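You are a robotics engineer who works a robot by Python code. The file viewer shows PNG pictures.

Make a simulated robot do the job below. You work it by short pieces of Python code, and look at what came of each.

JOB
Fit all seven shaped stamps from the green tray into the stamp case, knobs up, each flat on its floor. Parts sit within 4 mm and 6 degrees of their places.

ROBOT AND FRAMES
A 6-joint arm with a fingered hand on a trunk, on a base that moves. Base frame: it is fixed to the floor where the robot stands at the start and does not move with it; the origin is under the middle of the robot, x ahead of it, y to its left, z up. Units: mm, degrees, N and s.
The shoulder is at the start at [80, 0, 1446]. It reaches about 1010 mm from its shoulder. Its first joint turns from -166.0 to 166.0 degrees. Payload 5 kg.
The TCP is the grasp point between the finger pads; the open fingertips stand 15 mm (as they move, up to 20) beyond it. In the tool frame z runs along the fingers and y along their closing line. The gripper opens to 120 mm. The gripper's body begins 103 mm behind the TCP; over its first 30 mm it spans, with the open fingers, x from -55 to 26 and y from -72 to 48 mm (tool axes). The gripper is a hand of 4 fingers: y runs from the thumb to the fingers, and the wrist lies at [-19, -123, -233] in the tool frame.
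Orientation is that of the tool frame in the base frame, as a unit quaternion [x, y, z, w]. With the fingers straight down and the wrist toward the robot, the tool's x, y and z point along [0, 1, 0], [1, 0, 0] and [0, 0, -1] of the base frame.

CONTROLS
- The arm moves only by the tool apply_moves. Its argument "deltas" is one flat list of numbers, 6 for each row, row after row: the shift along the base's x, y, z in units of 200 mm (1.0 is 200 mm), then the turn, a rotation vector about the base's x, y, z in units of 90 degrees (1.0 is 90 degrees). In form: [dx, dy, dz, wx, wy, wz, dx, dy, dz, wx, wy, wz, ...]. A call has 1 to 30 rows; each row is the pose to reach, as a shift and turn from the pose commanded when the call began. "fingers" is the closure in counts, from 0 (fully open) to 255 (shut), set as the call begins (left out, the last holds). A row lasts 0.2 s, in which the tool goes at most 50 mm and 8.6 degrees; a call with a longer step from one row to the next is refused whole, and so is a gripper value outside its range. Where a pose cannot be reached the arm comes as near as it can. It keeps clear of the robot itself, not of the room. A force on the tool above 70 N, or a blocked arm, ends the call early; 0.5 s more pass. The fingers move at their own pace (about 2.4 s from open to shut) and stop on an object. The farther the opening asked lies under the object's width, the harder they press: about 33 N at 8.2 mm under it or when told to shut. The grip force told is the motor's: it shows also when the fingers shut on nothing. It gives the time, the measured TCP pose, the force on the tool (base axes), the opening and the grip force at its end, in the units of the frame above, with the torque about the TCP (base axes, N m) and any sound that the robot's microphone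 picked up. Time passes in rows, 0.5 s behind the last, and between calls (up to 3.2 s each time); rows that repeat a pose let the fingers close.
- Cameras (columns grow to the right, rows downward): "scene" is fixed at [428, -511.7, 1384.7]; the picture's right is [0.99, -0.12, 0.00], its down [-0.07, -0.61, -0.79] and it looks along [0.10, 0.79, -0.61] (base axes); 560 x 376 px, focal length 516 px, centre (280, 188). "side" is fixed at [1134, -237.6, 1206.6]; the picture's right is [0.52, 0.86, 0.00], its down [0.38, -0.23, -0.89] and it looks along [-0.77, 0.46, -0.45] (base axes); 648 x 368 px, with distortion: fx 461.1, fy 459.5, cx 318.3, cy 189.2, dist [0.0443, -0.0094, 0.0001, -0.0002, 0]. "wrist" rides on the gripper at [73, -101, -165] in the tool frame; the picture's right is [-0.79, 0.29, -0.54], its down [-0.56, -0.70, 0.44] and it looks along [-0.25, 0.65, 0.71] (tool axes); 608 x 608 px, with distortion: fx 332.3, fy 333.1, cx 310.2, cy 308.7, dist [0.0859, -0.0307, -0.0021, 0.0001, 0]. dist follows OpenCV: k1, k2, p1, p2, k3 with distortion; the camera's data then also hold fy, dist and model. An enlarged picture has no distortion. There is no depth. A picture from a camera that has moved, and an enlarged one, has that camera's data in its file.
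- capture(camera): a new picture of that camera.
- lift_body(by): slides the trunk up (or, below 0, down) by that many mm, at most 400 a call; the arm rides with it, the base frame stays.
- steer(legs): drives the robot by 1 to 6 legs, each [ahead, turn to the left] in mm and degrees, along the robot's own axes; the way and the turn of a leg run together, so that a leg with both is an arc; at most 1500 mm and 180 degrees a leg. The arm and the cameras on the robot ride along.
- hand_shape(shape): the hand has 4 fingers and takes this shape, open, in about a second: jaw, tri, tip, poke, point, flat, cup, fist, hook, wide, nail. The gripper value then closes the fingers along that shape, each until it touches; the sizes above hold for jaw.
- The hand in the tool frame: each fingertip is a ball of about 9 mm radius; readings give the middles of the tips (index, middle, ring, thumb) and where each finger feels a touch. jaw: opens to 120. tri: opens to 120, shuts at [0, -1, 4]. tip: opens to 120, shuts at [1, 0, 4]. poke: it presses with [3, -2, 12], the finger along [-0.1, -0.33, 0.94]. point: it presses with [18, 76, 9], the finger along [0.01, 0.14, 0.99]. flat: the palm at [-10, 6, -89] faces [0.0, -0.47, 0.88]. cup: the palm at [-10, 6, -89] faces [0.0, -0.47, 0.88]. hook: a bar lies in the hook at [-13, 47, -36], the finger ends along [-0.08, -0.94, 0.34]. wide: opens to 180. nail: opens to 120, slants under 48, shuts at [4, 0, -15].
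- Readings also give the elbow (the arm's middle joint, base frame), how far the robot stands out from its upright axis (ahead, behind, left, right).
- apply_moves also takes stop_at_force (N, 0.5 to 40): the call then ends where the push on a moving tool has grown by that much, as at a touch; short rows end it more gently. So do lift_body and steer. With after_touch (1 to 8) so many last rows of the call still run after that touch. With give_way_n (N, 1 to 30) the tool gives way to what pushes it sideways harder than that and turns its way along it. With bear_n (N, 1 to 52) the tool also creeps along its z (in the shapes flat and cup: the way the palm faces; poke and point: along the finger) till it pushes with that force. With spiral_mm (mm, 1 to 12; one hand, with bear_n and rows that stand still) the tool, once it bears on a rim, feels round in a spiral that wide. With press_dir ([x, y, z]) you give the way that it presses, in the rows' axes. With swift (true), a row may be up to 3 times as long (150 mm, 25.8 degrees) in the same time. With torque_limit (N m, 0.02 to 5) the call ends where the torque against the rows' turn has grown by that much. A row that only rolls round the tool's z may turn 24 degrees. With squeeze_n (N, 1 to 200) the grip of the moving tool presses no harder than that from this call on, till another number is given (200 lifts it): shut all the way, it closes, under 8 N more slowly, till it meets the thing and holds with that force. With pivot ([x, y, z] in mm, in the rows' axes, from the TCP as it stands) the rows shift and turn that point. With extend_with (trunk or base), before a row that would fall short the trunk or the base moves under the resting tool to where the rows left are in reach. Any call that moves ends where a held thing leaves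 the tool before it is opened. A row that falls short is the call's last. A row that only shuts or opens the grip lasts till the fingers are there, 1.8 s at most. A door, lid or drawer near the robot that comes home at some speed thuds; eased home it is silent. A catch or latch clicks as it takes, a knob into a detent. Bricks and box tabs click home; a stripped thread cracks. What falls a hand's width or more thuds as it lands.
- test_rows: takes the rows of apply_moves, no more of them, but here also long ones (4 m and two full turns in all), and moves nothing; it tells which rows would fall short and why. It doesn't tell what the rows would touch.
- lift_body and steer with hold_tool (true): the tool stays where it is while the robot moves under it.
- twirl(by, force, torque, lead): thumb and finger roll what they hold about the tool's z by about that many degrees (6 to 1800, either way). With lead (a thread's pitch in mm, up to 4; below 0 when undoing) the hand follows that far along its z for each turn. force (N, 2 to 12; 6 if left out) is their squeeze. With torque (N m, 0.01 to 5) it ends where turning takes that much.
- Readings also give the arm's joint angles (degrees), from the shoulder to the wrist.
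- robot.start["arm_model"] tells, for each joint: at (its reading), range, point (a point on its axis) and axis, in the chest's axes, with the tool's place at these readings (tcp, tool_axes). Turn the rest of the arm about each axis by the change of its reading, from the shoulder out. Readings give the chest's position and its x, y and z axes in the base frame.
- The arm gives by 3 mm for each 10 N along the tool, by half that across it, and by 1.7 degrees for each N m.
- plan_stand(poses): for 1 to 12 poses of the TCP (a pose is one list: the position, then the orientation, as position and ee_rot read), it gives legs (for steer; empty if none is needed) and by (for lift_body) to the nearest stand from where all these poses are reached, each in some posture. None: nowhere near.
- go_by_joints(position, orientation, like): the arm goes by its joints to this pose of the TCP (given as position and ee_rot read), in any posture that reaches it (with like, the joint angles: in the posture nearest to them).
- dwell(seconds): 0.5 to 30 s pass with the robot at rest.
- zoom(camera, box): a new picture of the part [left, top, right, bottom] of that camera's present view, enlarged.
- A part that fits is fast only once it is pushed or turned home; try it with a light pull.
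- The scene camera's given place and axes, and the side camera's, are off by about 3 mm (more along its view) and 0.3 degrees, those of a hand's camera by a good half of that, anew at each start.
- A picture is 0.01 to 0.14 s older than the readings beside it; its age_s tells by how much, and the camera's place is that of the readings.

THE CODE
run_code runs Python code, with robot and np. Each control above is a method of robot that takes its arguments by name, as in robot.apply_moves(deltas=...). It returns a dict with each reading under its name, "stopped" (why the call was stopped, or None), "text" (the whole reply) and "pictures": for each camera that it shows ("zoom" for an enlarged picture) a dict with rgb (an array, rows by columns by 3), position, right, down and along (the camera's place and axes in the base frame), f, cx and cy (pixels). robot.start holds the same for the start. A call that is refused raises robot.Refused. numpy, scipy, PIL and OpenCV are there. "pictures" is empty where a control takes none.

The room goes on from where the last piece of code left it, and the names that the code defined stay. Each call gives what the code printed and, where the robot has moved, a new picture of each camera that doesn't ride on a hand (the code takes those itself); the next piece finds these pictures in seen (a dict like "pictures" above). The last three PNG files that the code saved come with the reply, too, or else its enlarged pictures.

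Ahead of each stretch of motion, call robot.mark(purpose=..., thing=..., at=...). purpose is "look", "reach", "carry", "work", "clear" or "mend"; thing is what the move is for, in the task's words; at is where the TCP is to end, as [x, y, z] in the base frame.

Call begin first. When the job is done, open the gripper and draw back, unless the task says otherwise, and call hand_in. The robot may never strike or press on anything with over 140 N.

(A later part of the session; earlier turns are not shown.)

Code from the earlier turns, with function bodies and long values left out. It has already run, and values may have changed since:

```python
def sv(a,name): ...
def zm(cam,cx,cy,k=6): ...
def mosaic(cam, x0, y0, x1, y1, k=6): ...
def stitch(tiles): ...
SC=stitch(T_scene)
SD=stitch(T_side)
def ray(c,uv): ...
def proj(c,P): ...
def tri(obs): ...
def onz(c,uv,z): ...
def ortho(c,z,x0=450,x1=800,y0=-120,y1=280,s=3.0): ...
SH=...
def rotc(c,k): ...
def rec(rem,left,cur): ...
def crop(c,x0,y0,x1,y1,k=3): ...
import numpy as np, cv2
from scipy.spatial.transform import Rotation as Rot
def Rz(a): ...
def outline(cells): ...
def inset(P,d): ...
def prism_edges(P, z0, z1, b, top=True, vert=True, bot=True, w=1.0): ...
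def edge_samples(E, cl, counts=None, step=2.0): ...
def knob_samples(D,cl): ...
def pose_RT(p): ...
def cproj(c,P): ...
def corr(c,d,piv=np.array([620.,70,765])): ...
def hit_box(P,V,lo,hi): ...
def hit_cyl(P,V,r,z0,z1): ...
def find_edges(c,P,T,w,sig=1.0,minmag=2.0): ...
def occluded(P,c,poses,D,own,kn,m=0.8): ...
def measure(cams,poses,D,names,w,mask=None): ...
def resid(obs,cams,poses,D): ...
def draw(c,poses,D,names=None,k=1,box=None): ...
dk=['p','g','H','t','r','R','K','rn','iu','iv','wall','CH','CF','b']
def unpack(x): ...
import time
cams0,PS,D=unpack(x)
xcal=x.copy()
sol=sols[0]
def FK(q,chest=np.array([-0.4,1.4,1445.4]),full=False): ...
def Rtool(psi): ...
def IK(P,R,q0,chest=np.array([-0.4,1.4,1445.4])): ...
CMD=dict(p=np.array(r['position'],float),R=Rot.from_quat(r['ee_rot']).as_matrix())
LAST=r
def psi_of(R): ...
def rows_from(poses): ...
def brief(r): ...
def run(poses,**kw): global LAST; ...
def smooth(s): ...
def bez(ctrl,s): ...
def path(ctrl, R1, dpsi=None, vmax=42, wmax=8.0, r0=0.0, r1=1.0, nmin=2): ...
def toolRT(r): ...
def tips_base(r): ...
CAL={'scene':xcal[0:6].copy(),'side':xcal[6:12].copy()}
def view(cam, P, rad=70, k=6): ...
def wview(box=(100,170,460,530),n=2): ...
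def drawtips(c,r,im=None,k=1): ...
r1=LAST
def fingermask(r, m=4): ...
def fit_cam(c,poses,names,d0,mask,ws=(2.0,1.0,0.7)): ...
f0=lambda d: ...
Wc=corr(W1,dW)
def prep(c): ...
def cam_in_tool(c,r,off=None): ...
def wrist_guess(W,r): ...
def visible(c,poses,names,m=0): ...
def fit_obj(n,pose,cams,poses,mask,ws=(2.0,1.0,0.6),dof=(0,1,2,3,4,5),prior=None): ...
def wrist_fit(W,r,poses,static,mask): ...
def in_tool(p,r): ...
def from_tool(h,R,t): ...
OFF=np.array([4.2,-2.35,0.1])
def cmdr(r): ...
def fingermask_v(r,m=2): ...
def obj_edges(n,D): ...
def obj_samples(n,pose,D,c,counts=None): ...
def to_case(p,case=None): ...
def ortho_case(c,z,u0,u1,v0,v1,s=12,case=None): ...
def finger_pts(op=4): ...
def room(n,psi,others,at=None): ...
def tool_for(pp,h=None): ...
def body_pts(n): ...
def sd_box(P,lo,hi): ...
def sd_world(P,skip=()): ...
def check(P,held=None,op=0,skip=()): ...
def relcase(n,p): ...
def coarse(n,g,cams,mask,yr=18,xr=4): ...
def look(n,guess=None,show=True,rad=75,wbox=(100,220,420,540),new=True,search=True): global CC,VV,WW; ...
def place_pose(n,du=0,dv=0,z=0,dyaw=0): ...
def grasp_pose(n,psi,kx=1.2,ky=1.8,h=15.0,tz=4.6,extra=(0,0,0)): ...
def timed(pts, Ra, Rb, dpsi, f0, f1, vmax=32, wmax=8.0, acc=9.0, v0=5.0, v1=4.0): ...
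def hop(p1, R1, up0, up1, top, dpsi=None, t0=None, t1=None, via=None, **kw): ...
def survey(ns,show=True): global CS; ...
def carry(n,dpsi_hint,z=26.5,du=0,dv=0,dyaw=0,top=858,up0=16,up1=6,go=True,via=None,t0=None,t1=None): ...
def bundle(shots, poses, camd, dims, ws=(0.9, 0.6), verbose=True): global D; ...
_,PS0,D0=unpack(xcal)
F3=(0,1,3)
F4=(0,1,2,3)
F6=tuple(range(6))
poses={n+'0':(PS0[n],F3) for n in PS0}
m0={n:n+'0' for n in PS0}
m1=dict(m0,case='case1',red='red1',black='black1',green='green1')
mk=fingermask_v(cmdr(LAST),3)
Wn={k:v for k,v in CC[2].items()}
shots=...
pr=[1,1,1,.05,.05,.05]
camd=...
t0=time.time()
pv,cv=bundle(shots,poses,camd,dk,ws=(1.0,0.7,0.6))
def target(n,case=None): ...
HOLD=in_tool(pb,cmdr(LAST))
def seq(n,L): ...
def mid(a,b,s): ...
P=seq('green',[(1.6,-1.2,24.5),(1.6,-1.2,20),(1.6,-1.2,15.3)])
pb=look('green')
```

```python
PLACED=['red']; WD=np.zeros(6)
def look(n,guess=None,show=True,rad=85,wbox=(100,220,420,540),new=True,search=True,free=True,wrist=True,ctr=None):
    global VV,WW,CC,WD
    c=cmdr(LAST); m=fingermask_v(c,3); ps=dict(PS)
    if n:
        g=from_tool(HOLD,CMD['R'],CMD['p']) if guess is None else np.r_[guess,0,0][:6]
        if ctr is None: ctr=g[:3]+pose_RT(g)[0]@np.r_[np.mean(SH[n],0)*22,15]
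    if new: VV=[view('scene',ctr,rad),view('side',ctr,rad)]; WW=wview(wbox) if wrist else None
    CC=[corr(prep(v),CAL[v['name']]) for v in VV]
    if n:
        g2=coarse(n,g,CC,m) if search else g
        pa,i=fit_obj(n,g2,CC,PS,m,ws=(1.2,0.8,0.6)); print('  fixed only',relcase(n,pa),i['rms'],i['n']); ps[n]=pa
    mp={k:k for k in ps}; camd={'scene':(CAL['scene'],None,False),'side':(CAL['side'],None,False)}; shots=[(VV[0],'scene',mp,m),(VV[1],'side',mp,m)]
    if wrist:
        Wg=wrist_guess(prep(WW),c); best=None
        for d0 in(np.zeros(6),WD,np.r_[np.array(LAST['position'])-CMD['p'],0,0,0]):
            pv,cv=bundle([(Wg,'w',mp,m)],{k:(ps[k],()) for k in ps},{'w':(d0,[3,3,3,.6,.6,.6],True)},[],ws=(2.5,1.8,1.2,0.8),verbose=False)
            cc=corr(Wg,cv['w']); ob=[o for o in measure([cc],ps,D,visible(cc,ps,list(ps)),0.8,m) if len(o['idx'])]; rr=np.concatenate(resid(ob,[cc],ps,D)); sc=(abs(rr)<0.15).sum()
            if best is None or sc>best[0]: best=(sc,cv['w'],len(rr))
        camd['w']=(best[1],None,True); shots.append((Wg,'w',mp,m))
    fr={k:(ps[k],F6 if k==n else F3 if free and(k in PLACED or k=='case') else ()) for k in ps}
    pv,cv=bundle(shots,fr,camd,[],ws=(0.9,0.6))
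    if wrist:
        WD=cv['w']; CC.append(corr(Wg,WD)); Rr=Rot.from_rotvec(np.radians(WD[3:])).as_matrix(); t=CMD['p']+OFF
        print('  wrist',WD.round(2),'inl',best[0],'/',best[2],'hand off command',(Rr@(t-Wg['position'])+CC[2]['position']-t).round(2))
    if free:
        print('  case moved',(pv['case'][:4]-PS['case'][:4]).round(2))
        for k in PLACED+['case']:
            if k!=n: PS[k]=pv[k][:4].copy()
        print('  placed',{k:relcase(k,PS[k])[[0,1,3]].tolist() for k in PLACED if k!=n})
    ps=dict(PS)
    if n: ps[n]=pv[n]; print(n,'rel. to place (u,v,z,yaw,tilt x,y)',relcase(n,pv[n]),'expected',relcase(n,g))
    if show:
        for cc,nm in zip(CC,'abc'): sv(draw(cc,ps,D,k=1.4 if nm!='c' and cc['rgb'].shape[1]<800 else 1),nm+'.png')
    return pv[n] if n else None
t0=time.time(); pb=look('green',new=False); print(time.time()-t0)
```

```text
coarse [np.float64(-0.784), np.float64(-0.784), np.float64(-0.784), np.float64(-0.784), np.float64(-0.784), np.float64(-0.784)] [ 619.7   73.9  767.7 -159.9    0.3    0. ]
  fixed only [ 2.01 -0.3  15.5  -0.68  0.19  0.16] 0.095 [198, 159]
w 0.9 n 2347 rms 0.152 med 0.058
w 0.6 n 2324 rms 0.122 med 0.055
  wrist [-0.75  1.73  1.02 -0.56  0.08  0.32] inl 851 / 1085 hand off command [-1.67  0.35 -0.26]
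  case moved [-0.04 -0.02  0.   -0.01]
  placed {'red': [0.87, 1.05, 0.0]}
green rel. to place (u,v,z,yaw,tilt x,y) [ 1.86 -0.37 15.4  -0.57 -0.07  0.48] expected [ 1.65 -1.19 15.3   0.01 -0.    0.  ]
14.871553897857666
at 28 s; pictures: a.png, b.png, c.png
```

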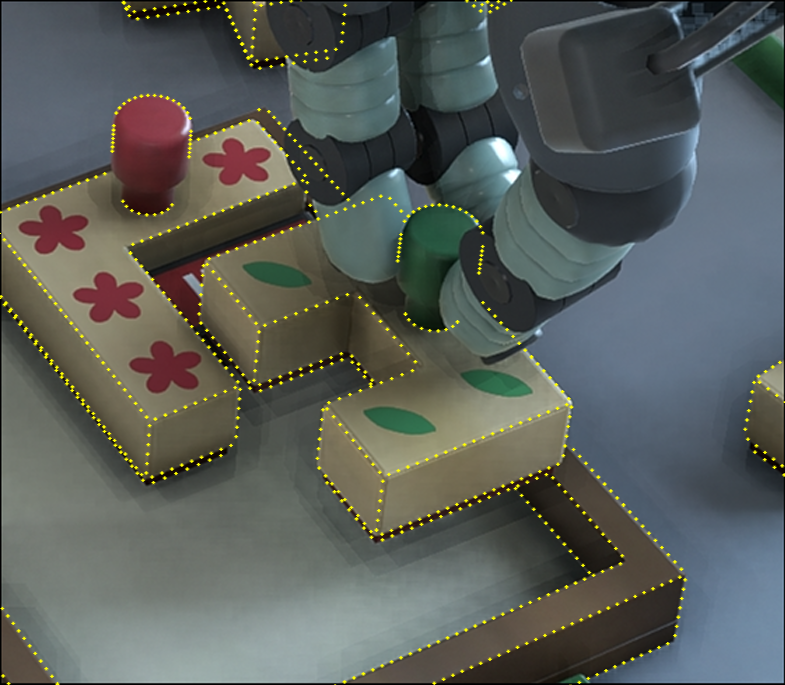

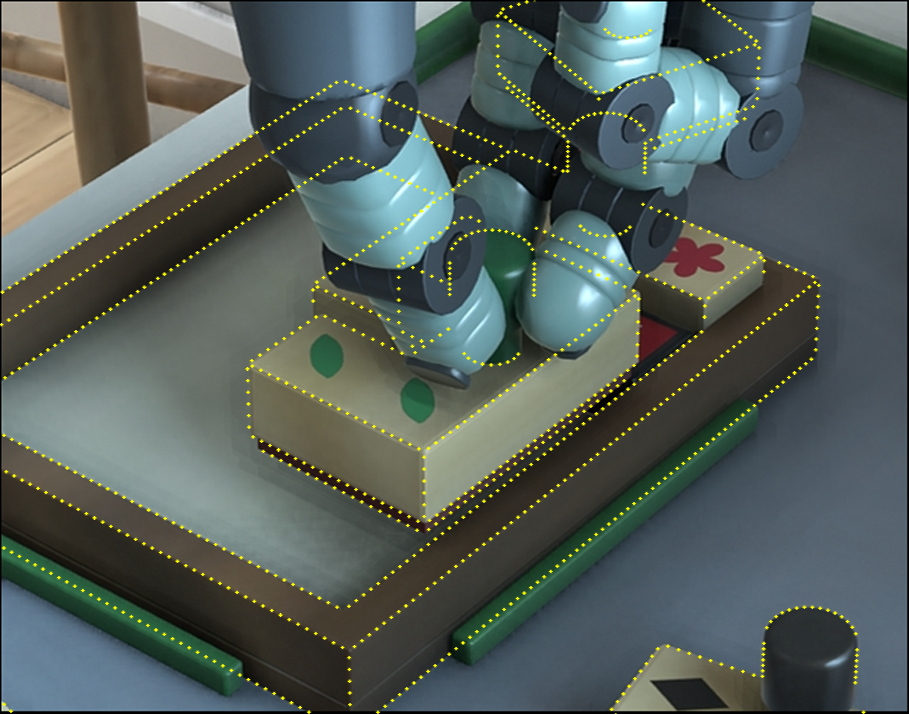

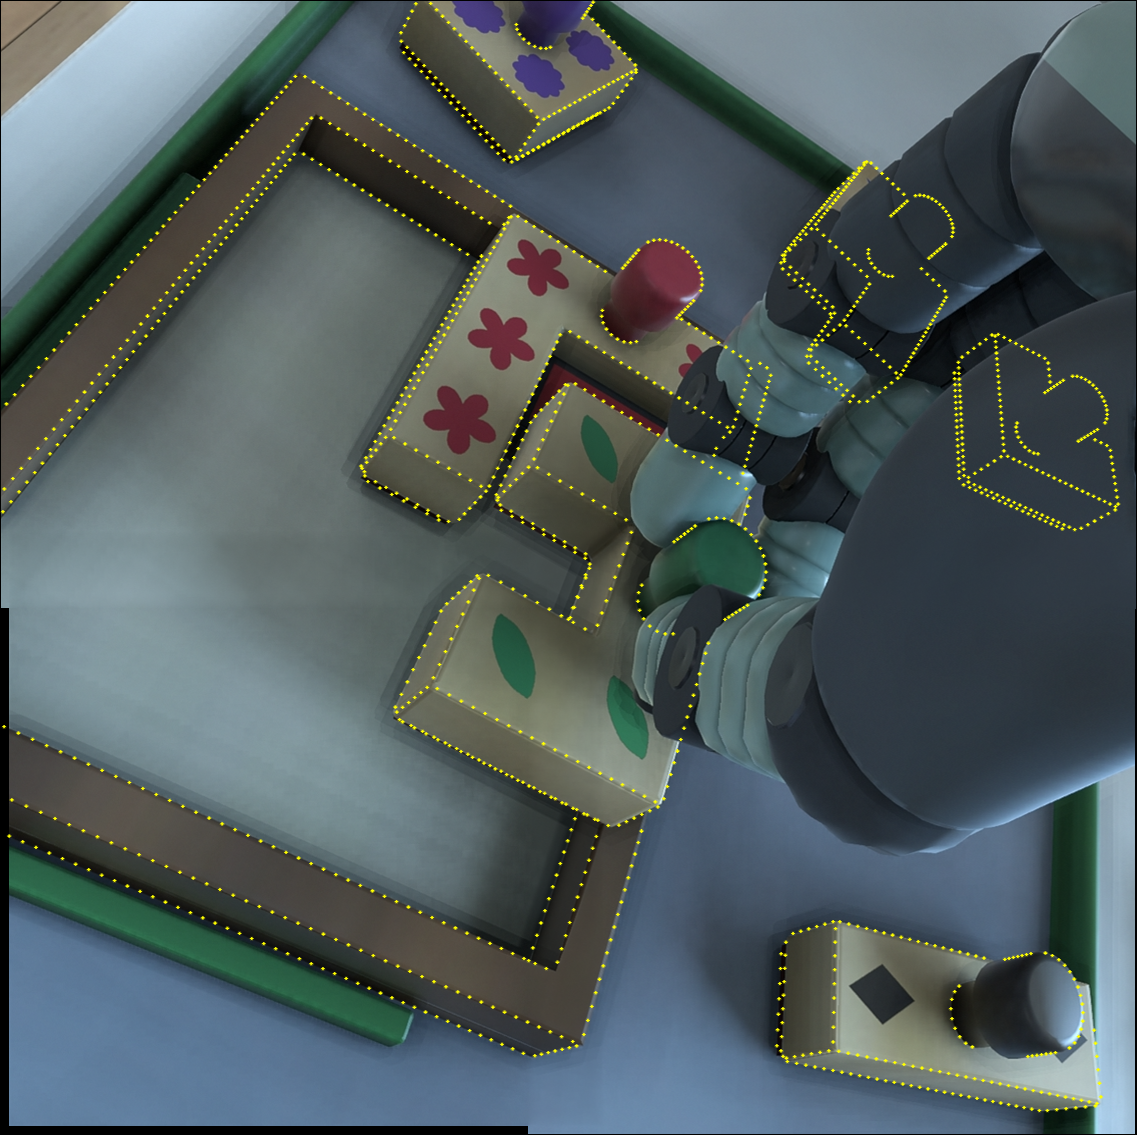

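```python
HOLD=in_tool(pb,cmdr(LAST))
P=seq('green',[(0.3,-0.7,14.2),(0.2,-0.7,11),(0.2,-0.6,7.5),(0.4,0,4),(0.55,0.45,1.2),(0.6,0.5,-0.4)])
print(robot.test_rows(deltas=rows_from(P))['text'].split('\n')[0])
r=run(P,stop_at_force=4)
pb=look('green')
```

```text
every row is in reach
t 29.7 pos [617.2, 73.1, 790.4] psi 109.31 err [-0.99 -1.35  0.29] [-0.23  0.2   0.11] F [-0.9, 0.1, 1.3] M [0.04, 0.0, 0.01] open 2.7 ff 9.6 stopped None
  tips [[13.3, 12.6, 6.8], [-12.5, 6.2, 4.3], [-32.8, -4.1, -78.3], [-0.4, -13.4, 2.9]] q [4.7, 44.4, 0.0, 22.5, 36.4, -88.1, -121.8] chest [-0.8, 1.1, 1445.4]
   touch [[7.6, 8.3, 5.2], [-4.4, 3.6, 4.3], None, [2.3, -6.3, 3.8]]
   joints allow a turn about the tool's z of [230.0, 0.0]
  coarse [np.float64(-0.808), np.float64(-0.808), np.float64(-0.808), np.float64(-0.808), np.float64(-0.808), np.float64(-0.806)] [ 618.6   72.9  752.1 -158.8   -0.1    0.4]
  fixed only [ 0.67 -0.73 -0.01  0.41 -0.1   0.25] 0.068 [171, 89]
w 0.9 n 2262 rms 0.174 med 0.053
w 0.6 n 2322 rms 0.113 med 0.049
  wrist [-0.46  0.37  1.51 -0.45 -0.1   0.12] inl 828 / 1000 hand off command [-0.46 -0.8   0.56]
  case moved [ 0.09 -0.05  0.    0.03]
  placed {'red': [0.53, 0.56, -0.81]}
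green rel. to place (u,v,z,yaw,tilt x,y) [ 0.59 -0.59 -0.08  0.43 -0.13  0.37] expected [ 0.52  0.56 -0.4  -0.03  0.    0.  ]
at 30 s; pictures: scene, side, a.png, b.png, c.png
```

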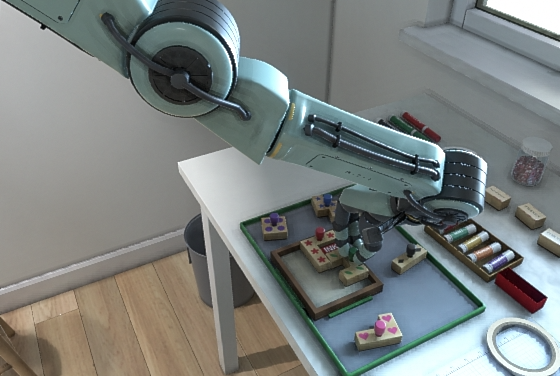

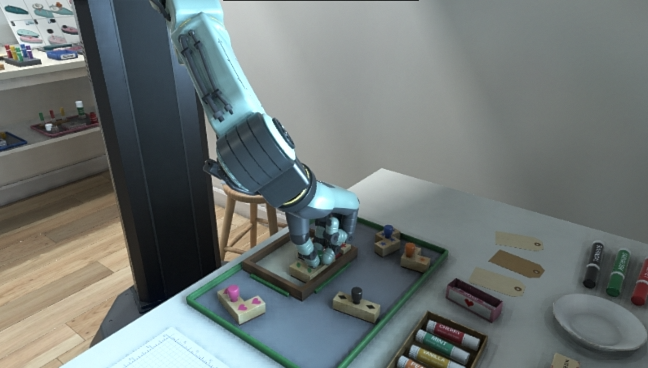

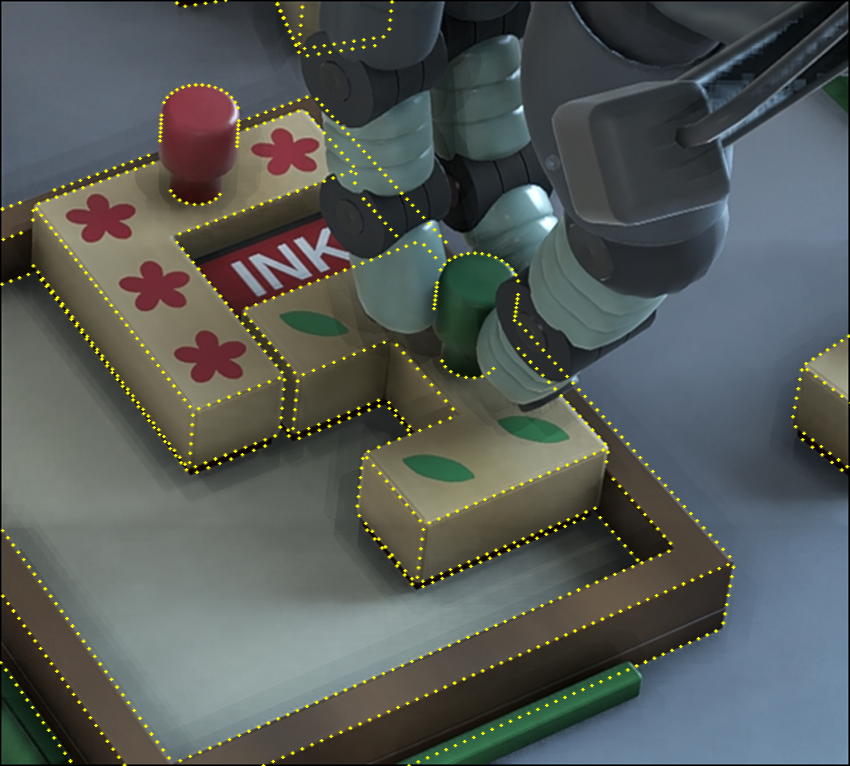

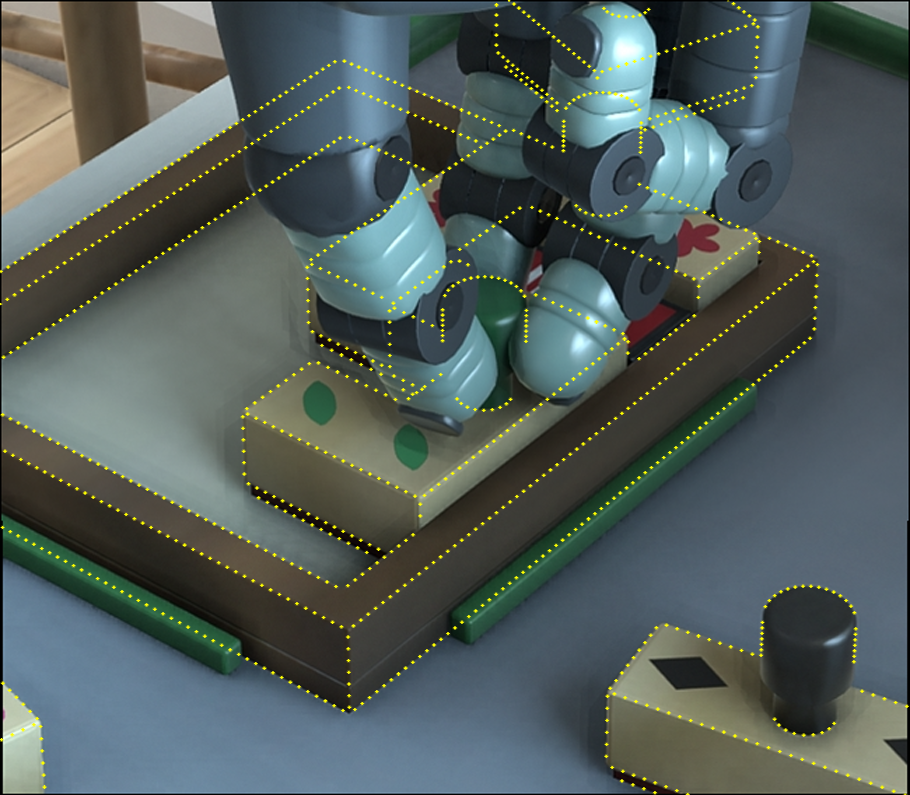

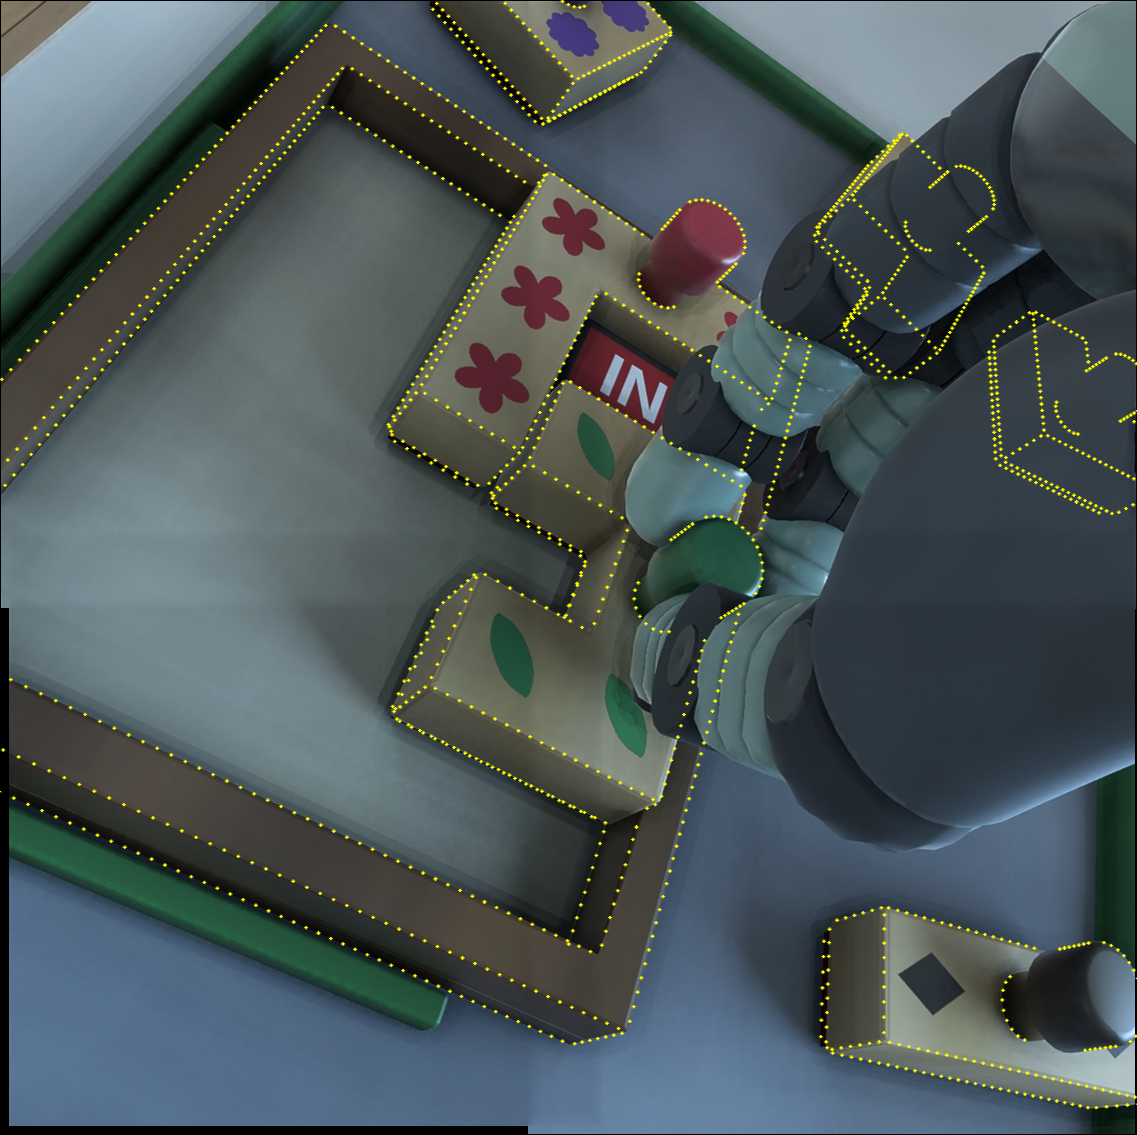

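```python
Rc=Rz(PS['case'][3]); p0=CMD['p'].copy(); R1=CMD['R'].copy()
r=run([(p0+Rc@[0.1,1.3,0.7],R1),(p0+Rc@[0.1,1.4,0.0],R1)])
pb=look('green',guess=place_pose('green',0.6,0.4,0),search=False,show=False); sv(draw(CC[2],dict(PS,green=pb),D),'c.png')
```

```text
t 30.6 pos [617.0, 74.2, 789.2] psi 109.31 err [-0.78 -1.6  -0.91] [-0.23  0.2   0.11] F [-1.0, 0.4, 3.0] M [0.0, 0.03, -0.01] open 2.4 ff 13.9 stopped None
  tips [[12.0, 12.3, 5.5], [-12.5, 6.2, 4.3], [-32.8, -4.1, -78.3], [-0.4, -13.4, 2.9]] q [4.6, 44.0, 0.0, 23.3, 36.4, -88.4, -121.5] chest [-0.7, 1.1, 1445.4]
   touch [[7.8, 7.6, 5.1], [-5.0, 4.0, 5.1], None, [1.1, -6.2, 3.2]]
   joints allow a turn about the tool's z of [230.0, 0.0]
  fixed only [ 0.85  0.43 -0.11  0.05  0.04 -0.15] 0.06 [180, 87]
w 0.9 n 2345 rms 0.168 med 0.051
w 0.6 n 2324 rms 0.114 med 0.049
  wrist [-0.68 -0.08  1.32 -0.43 -0.14  0.15] inl 918 / 1027 hand off command [-0.62 -1.17  0.44]
  case moved [-0.01  0.07  0.    0.  ]
  placed {'red': [0.48, 0.57, -0.84]}
green rel. to place (u,v,z,yaw,tilt x,y) [ 0.83  0.42 -0.17  0.11  0.01 -0.02] expected [ 0.58  0.33  0.   -0.    0.    0.  ]
at 31 s; pictures: scene, side, c.png
```

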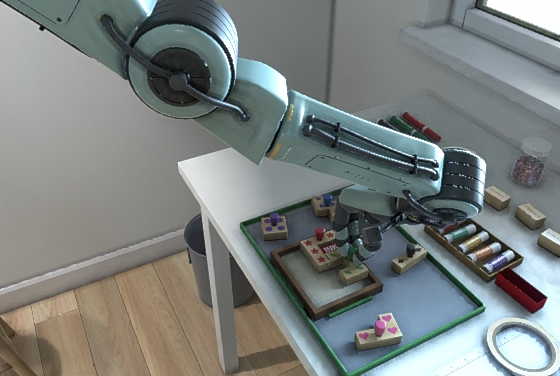

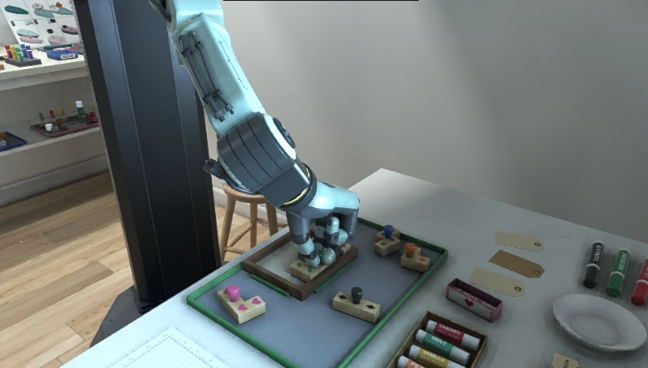

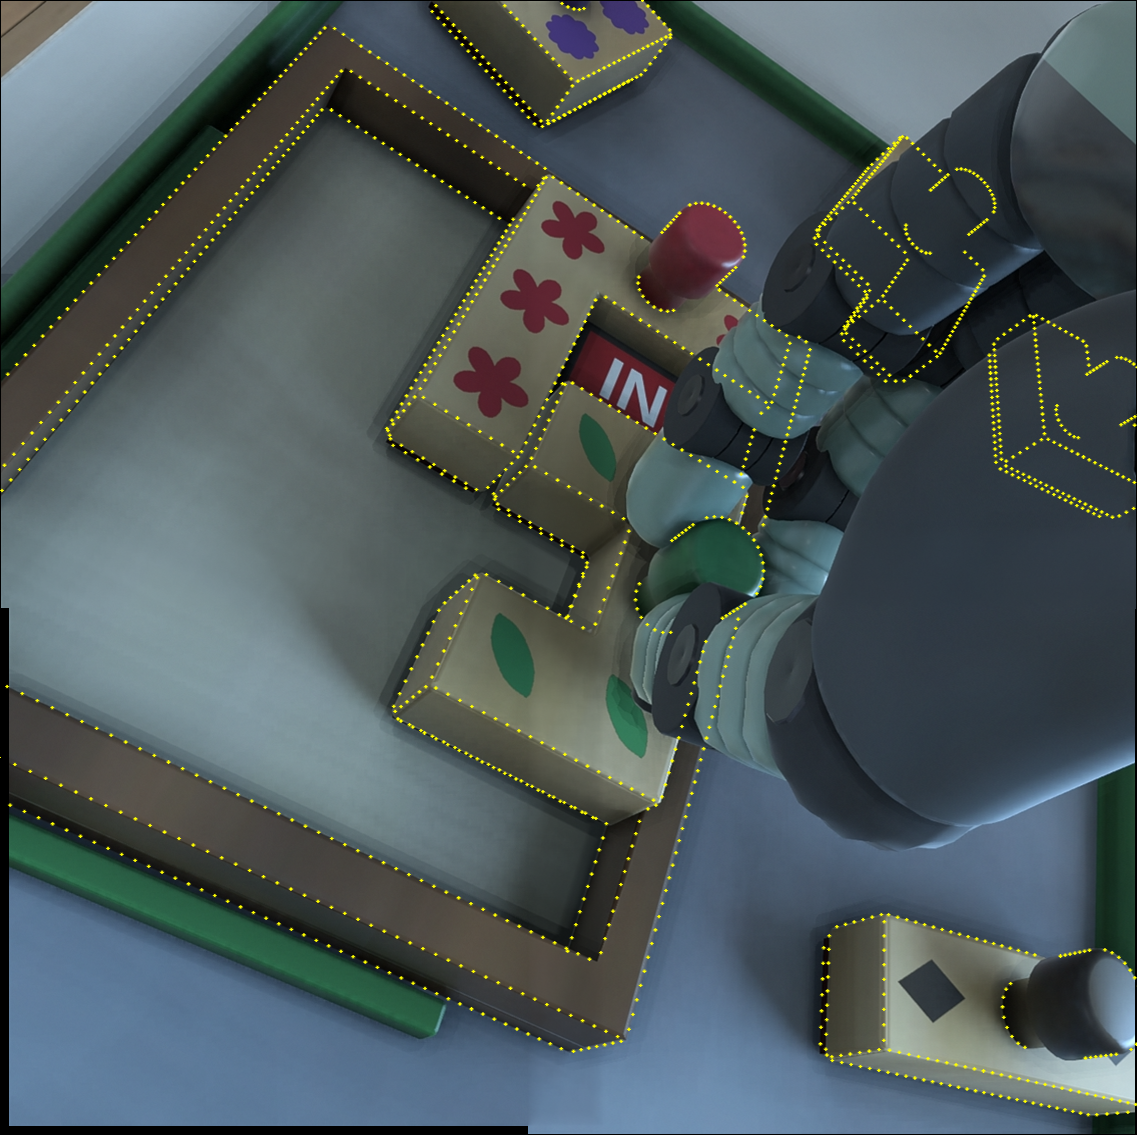

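```python
PS['green']=np.r_[pb[:2],target('green')[2],pb[3]]; PLACED.append('green')
def verify(ns,cams=('scene','side')):
    m=fingermask_v(cmdr(LAST),4); ims=[]
    for n in ns:
        A=[corr(prep(view(c,np.array(PS[n][:3])+[0,0,18],50)),CAL[c]) for c in cams]
        p,i=fit_obj(n,PS[n][:4],A,PS,m,ws=(1.0,0.6),dof=(0,1,3)); print(n,'shift',(p[:4]-PS[n][:4]).round(2),i)
        ims.append(np.hstack([cv2.resize(draw(a,PS,D),(600,380)) for a in A]))
    sv(np.vstack(ims),'v.png')
verify(['blue'])
g,R=grasp_pose('blue',35)
P=hop(g,R,20,20,852,vmax=30); print(len(P),g); check(P,op=9)
```

```text
blue shift [0.05 0.02 0.   0.06] {'rms': 0.108, 'n': [153, 204], 'sd': [0.03, 0.04, 0.1]}
14 [601.39253279 223.96778502 785.41728015]
clear gre:3 gre:4 gre:13 gre:22 gre:28 gre:34 red:39 red:36 red:36 blu:30 blu:22 blu:10 blu:3 blu:3
every row is in reach
at 31 s; pictures: scene, side, v.png
```

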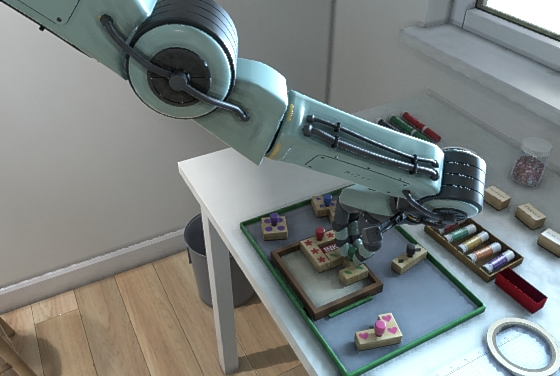

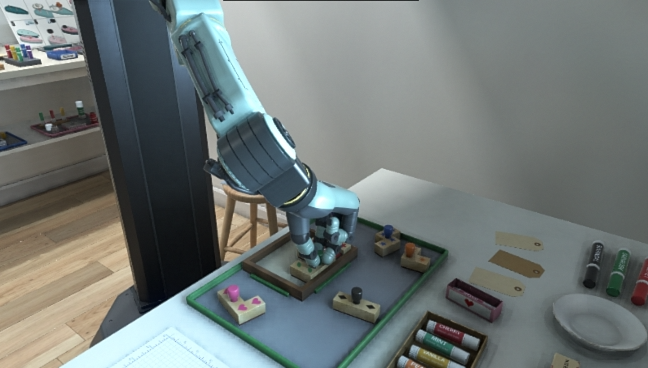

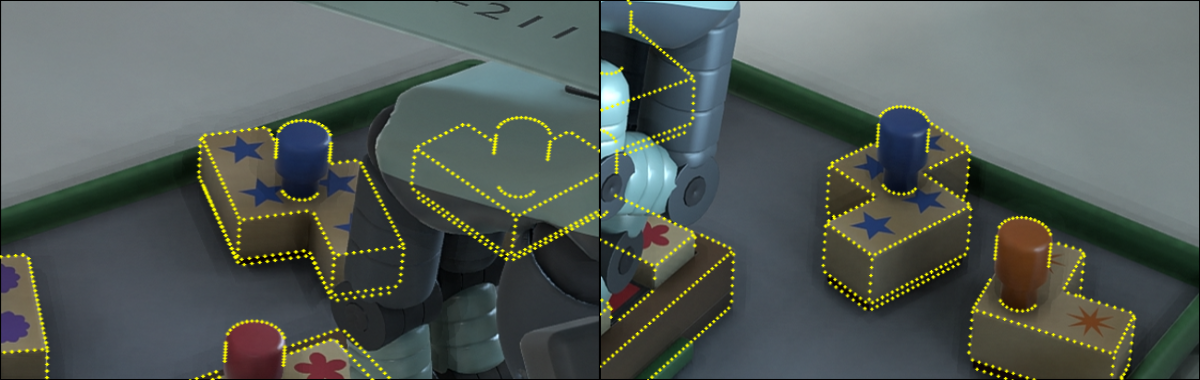

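```python
def release(n,f=203):
    robot.mark(purpose='clear',thing=n+' stamp',at=CMD['p'].round(1).tolist())
    r=run([(CMD['p'].copy(),CMD['R'].copy())],fingers=f)
    assert r['opening']>14 and all(t is None for t in (r.get('touch') or []))
def still_there(n):
    m=fingermask_v(cmdr(LAST),4); A=[corr(prep(view(c,np.array(PS[n][:3])+[0,0,18],50)),CAL[c]) for c in('scene','side')]
    ob=[o for o in measure(A,PS,D,[n],0.8,m) if len(o['idx'])]; rr=resid(ob,A,PS,D); k=[int((abs(a)<0.2).sum()) for a in rr]; fr=[round(float((abs(a)<0.2).mean()),2) for a in rr]
    print(n,'edges found',k,fr); return max([a for a,b in zip(k,fr) if b>0.75]+[0])>60
release('green'); assert still_there('blue')
robot.mark(purpose='reach',thing='blue stamp',at=g.round(1).tolist())
r=run(P)
pb=look('blue',guess=PS['blue'],search=False,free=False); print((pb[:4]-PS['blue']).round(2))
survey(['case','red','green'],show=False)
```

```text
t 32.2 pos [617.7, 74.7, 788.1] psi 109.31 err [-0.08 -1.1  -2.01] [-0.23  0.2   0.11] F [-0.5, 0.2, -0.2] M [0.0, 0.04, -0.01] open 25.8 ff 0.1 stopped None
  tips [[11.5, 21.1, 4.7], [-12.5, 22.3, 5.0], [-33.4, -9.3, -65.2], [0.0, -22.1, 2.4]] q [4.6, 44.0, 0.0, 23.2, 36.4, -88.2, -121.6] chest [-0.4, 1.2, 1445.4]
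   mean force [-0.19, 0.1, 1.08]
   joints allow a turn about the tool's z of [230.0, 0.0]
blue edges found [138, 176] [0.97, 0.85]
t 35.4 pos [602.7, 225.0, 783.5] psi 35.08 err [ 1.31  1.03 -1.92] [-0.05 -0.1   0.08] F [0.4, 0.1, -0.3] M [0.02, -0.02, 0.03] open 25.7 ff 0.2 stopped None
  tips [[11.5, 21.1, 4.7], [-10.4, 21.7, 4.7], [-33.4, -9.3, -65.2], [0.0, -22.1, 2.4]] q [-17.7, 10.6, 0.0, 80.0, 12.5, -55.3, -21.2] chest [-0.5, 1.4, 1445.4]
   joints allow a turn about the tool's z of [120.0, -80.0]
  fixed only [  86.62  155.55   -5.99 -105.13    0.01    0.08] 0.108 [148, 134]
w 0.9 n 1262 rms 0.145 med 0.056
w 0.6 n 1245 rms 0.123 med 0.054
  wrist [ 0.22  1.15 -0.54 -0.29 -0.15  0.16] inl 172 / 213 hand off command [ 0.65  0.68 -0.2 ]
blue rel. to place (u,v,z,yaw,tilt x,y) [  86.69  155.58   -6.01 -105.21    0.08   -0.07] expected [  86.58  155.49   -5.95 -105.22    0.      0.  ]
[ 0.07  0.13 -0.06  0.01]
case moved [-0.11 -0.02  0.   -0.04] {'rms': 0.188, 'n': [561, 576], 'sd': [0.04, 0.03, 0.03]}
red free [ 0.41  0.55  0.15 -0.81  0.23  0.13] flat [ 0.41  0.56 -0.78] 0.113 [240, 178]
green free [ 0.31  0.01 -0.06  0.26  0.05 -0.09] flat [ 0.27 -0.06  0.26] 0.085 [233, 190]
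at 35 s; pictures: scene, side, a.png, b.png, c.png
```

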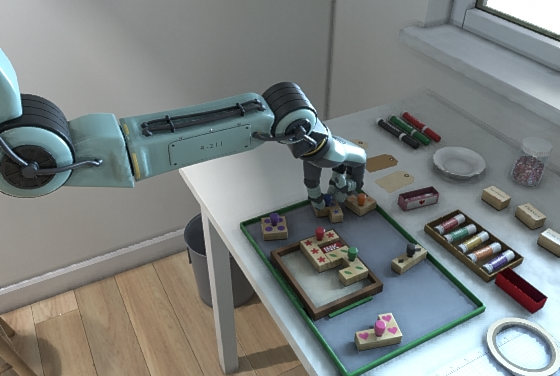

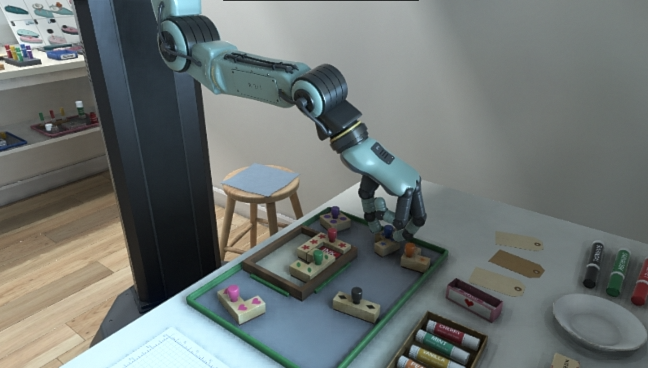

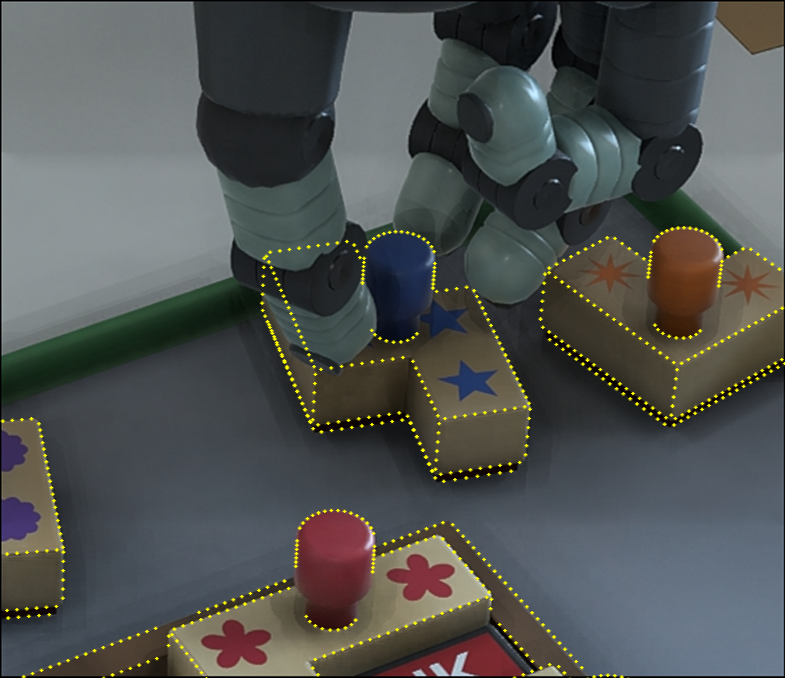

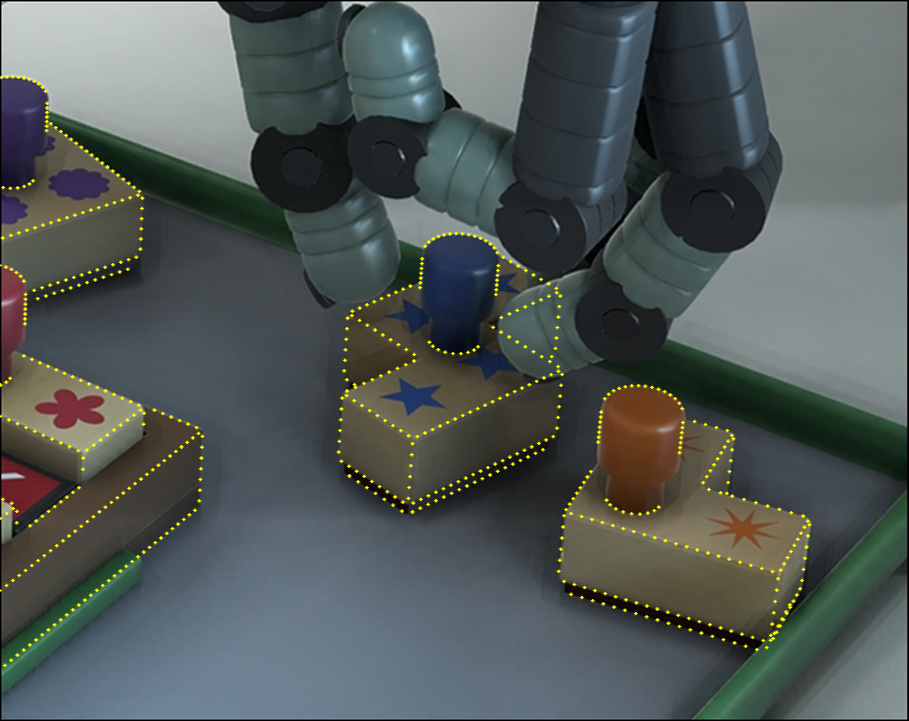

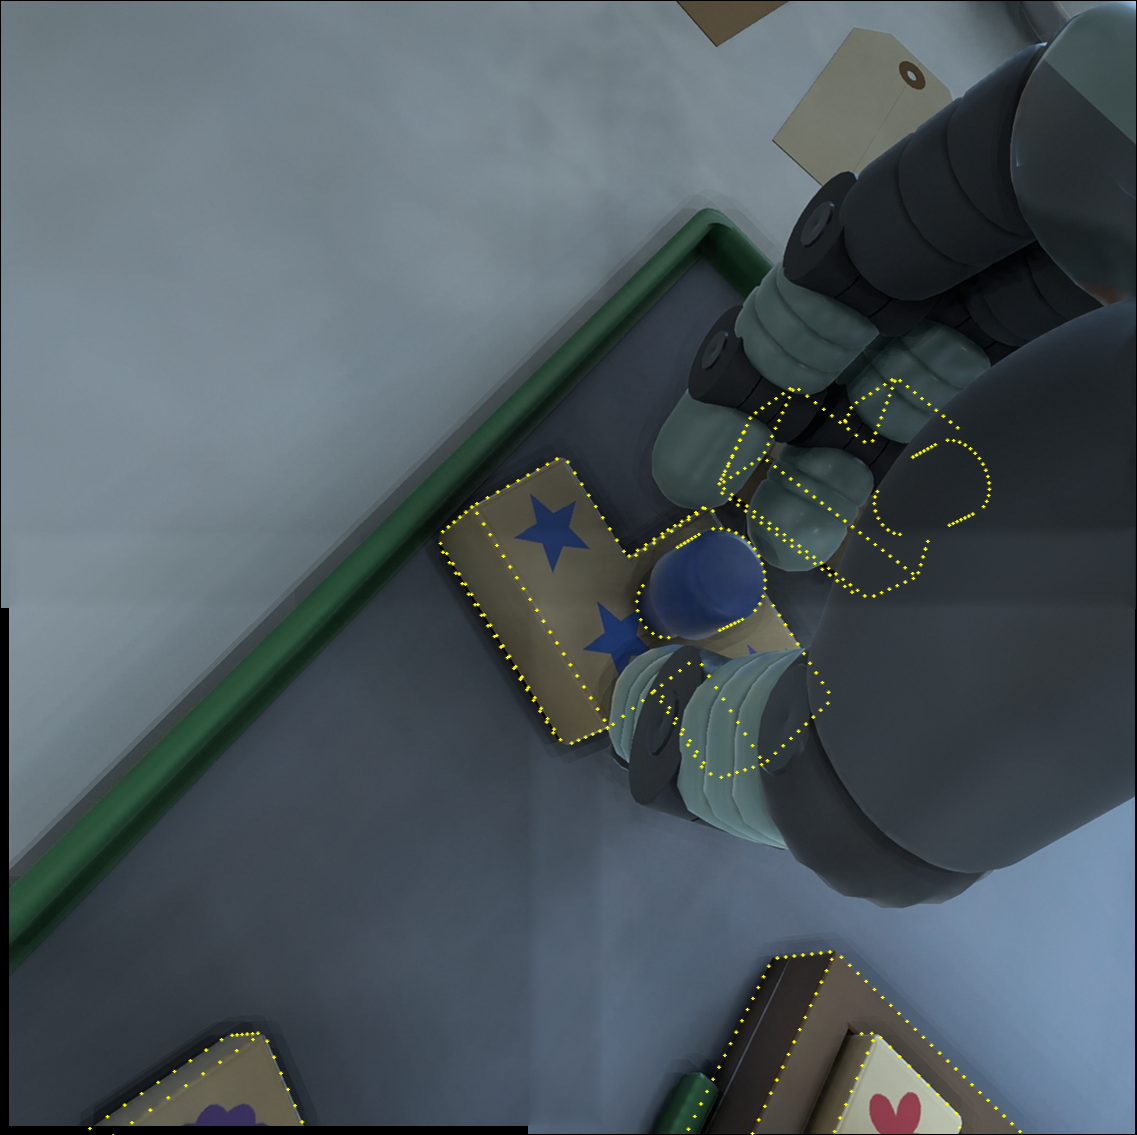

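```python
def grip(n):
    global HOLD
    robot.mark(purpose='reach',thing=n+' stamp',at=CMD['p'].round(1).tolist())
    r=run([(CMD['p'].copy(),CMD['R'].copy())],fingers=255,squeeze_n=14)
    pb=look(n,guess=PS[n],free=False,show=False,rad=60); print('moved',(pb[:4]-PS[n]).round(2),pb[4:].round(2))
    HOLD=in_tool(pb,cmdr(LAST)); print('knob in tool',(HOLD[0]+HOLD[1]@[0,0,D['H']+15]).round(2))
    sv(draw(CC[2],dict(PS,**{n:pb}),D),'c.png'); return pb
pb=grip('blue')
sol['blue']=(sol['blue'][0],3,sol['blue'][2])
P=carry('blue',-75,du=-1.5,dv=-0.15,dyaw=-1,top=872,up0=20,up1=8)
```

```text
t 36.7 pos [602.8, 224.9, 783.7] psi 35.08 err [ 1.41  0.93 -1.72] [-0.05 -0.1   0.08] F [-0.2, -0.6, 0.8] M [0.0, -0.02, -0.02] open 8.0 ff 11.8 stopped None
  tips [[11.6, 14.1, 5.4], [-10.9, 7.9, 3.6], [-33.3, -8.4, -68.4], [0.7, -13.6, 3.3]] q [-17.7, 10.6, 0.0, 80.0, 12.6, -55.4, -21.3] chest [-0.4, 1.3, 1445.4]
   mean force [-0.15, -0.02, 0.36]
   touch [[7.7, 8.1, 4.5], [-4.9, 5.2, 3.7], None, [1.2, -5.8, 3.5]]
   joints allow a turn about the tool's z of [120.0, -80.0]
  coarse [np.float64(-0.745), np.float64(-0.744), np.float64(-0.744), np.float64(-0.744), np.float64(-0.744), np.float64(-0.744)] [606.5 223.8 746.7   8.   -0.3   0.5]
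  fixed only [  86.72  155.65   -5.49 -102.75   -0.4     0.55] 0.1 [147, 122]
w 0.9 n 1074 rms 0.14 med 0.067
w 0.6 n 1082 rms 0.131 med 0.064
  wrist [ 0.81  1.14  0.11 -0.31  0.07  0.19] inl 133 / 184 hand off command [ 0.62  0.67 -0.03]
blue rel. to place (u,v,z,yaw,tilt x,y) [  86.69  155.59   -5.47 -102.68   -0.49    0.62] expected [  86.59  155.52   -5.95 -105.18    0.      0.  ]
moved [0.07 0.09 0.48 2.5 ] [-0.49  0.62]
knob in tool [1.26 2.39 4.12]
14 rows; psi -43.3 turn -78.3 apex 858.0
clear ora:17 ora:18 ora:20 cas:33 red:27 red:23 red:23 red:25 red:25 gre:22 gre:16 gre:5 gre:4 gre:5
every row is in reach
at 37 s; pictures: scene, side, c.png
```

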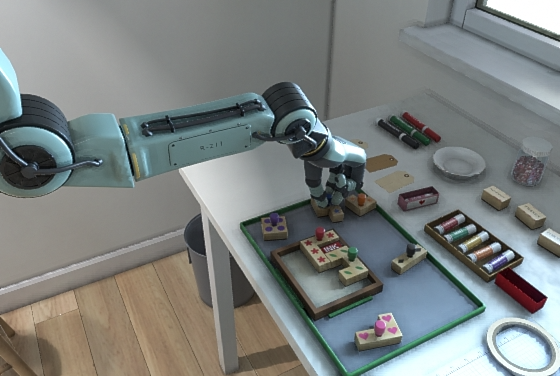

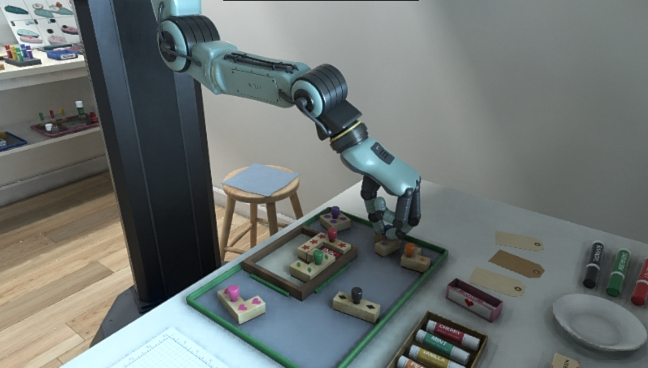

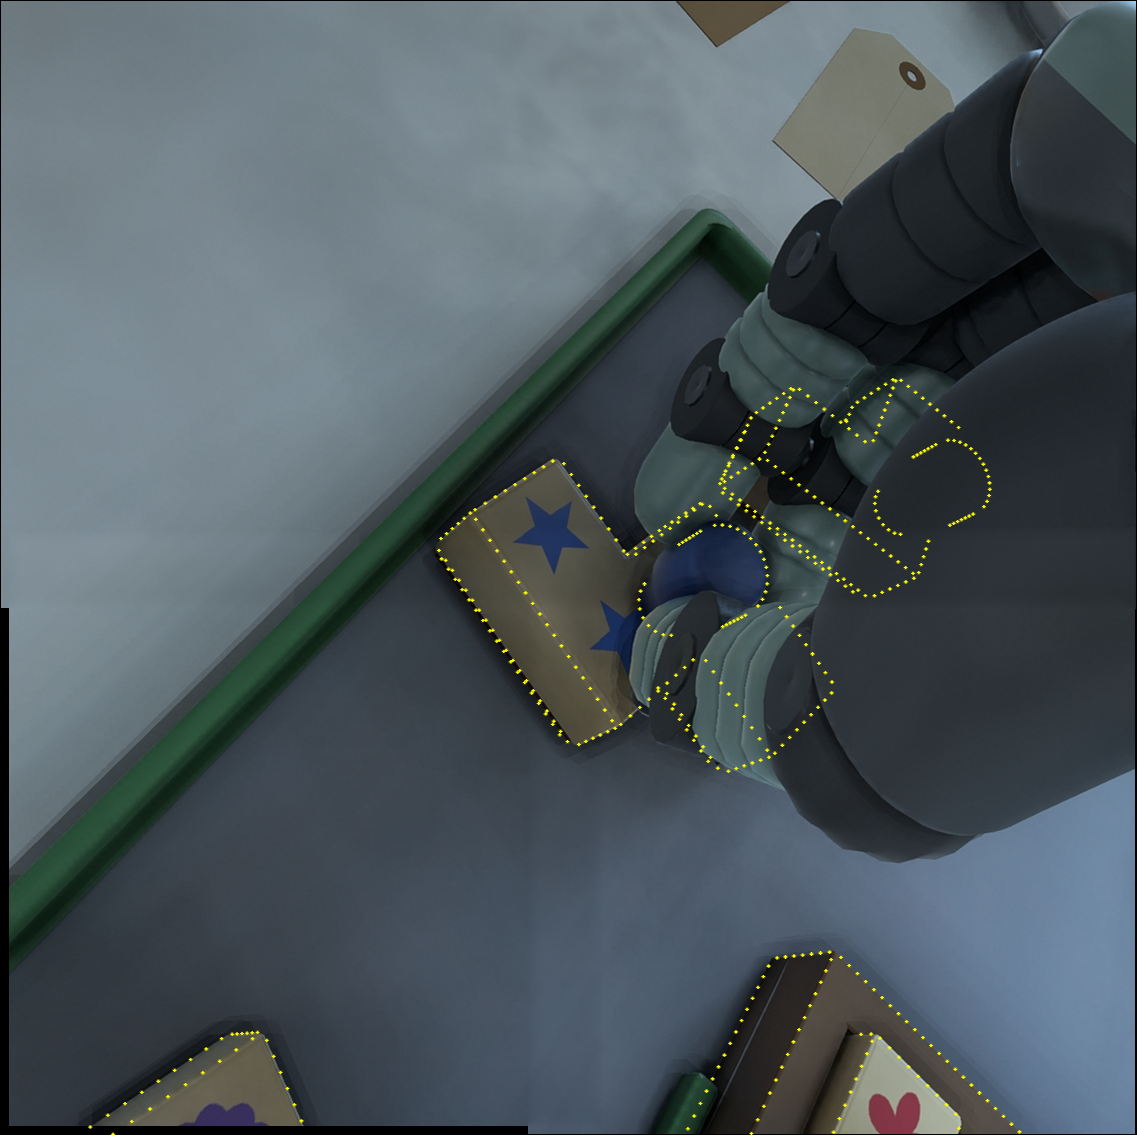

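```python
P=carry('blue',-75,du=-4,dv=-0.15,dyaw=-1,top=872,up0=20,up1=12,z=25.5)
robot.mark(purpose='carry',thing='blue stamp',at=tool_for(target('blue'))[0].round(1).tolist())
r=run(P)
pb=look('blue')
```

```text
14 rows; psi -43.3 turn -78.3 apex 859.0
clear ora:17 ora:18 ora:20 cas:34 red:26 red:22 red:23 red:25 red:25 gre:23 gre:16 gre:8 gre:7 gre:6
every row is in reach
t 39.9 pos [569.6, 48.5, 816.7] psi -43.33 err [-0.44 -0.55  0.34] [ 0.06 -0.09 -0.01] F [0.5, 0.5, 0.0] M [0.0, -0.02, -0.01] open 5.9 ff 14.2 stopped None
  tips [[10.7, 13.3, 4.7], [-10.8, 6.8, 3.9], [-32.5, -5.1, -78.6], [0.1, -12.9, 3.1]] q [-17.6, 3.1, 0.0, 94.3, -33.1, -78.8, 62.2] chest [-0.4, 1.2, 1445.4]
   touch [[8.1, 8.2, 5.1], [-5.4, 5.0, 3.9], None, [1.2, -5.1, 3.6]]
   joints allow a turn about the tool's z of [80.0, -220.0]
  coarse [np.float64(-0.763), np.float64(-0.763), np.float64(-0.763), np.float64(-0.763), np.float64(-0.763), np.float64(-0.763)] [576.2  48.5 778.2 -66.7   1.7   1.5]
  fixed only [-3.69  2.37 26.02  2.64  1.42  1.35] 0.117 [111, 160]
w 0.9 n 2558 rms 0.183 med 0.063
w 0.6 n 2539 rms 0.152 med 0.058
  wrist [ 0.64  0.32  0.58  0.25  0.19 -0.  ] inl 655 / 821 hand off command [ 0.09  1.02 -0.03]
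  case moved [-0.01  0.02  0.    0.02]
  placed {'red': [0.37, 0.47, -0.72], 'green': [0.25, -0.08, 0.32]}
blue rel. to place (u,v,z,yaw,tilt x,y) [-3.76  2.42 26.01  2.77  1.53  1.68] expected [-4.01 -0.17 25.5  -1.02 -0.    0.  ]
at 40 s; pictures: scene, side, a.png, b.png, c.png
```

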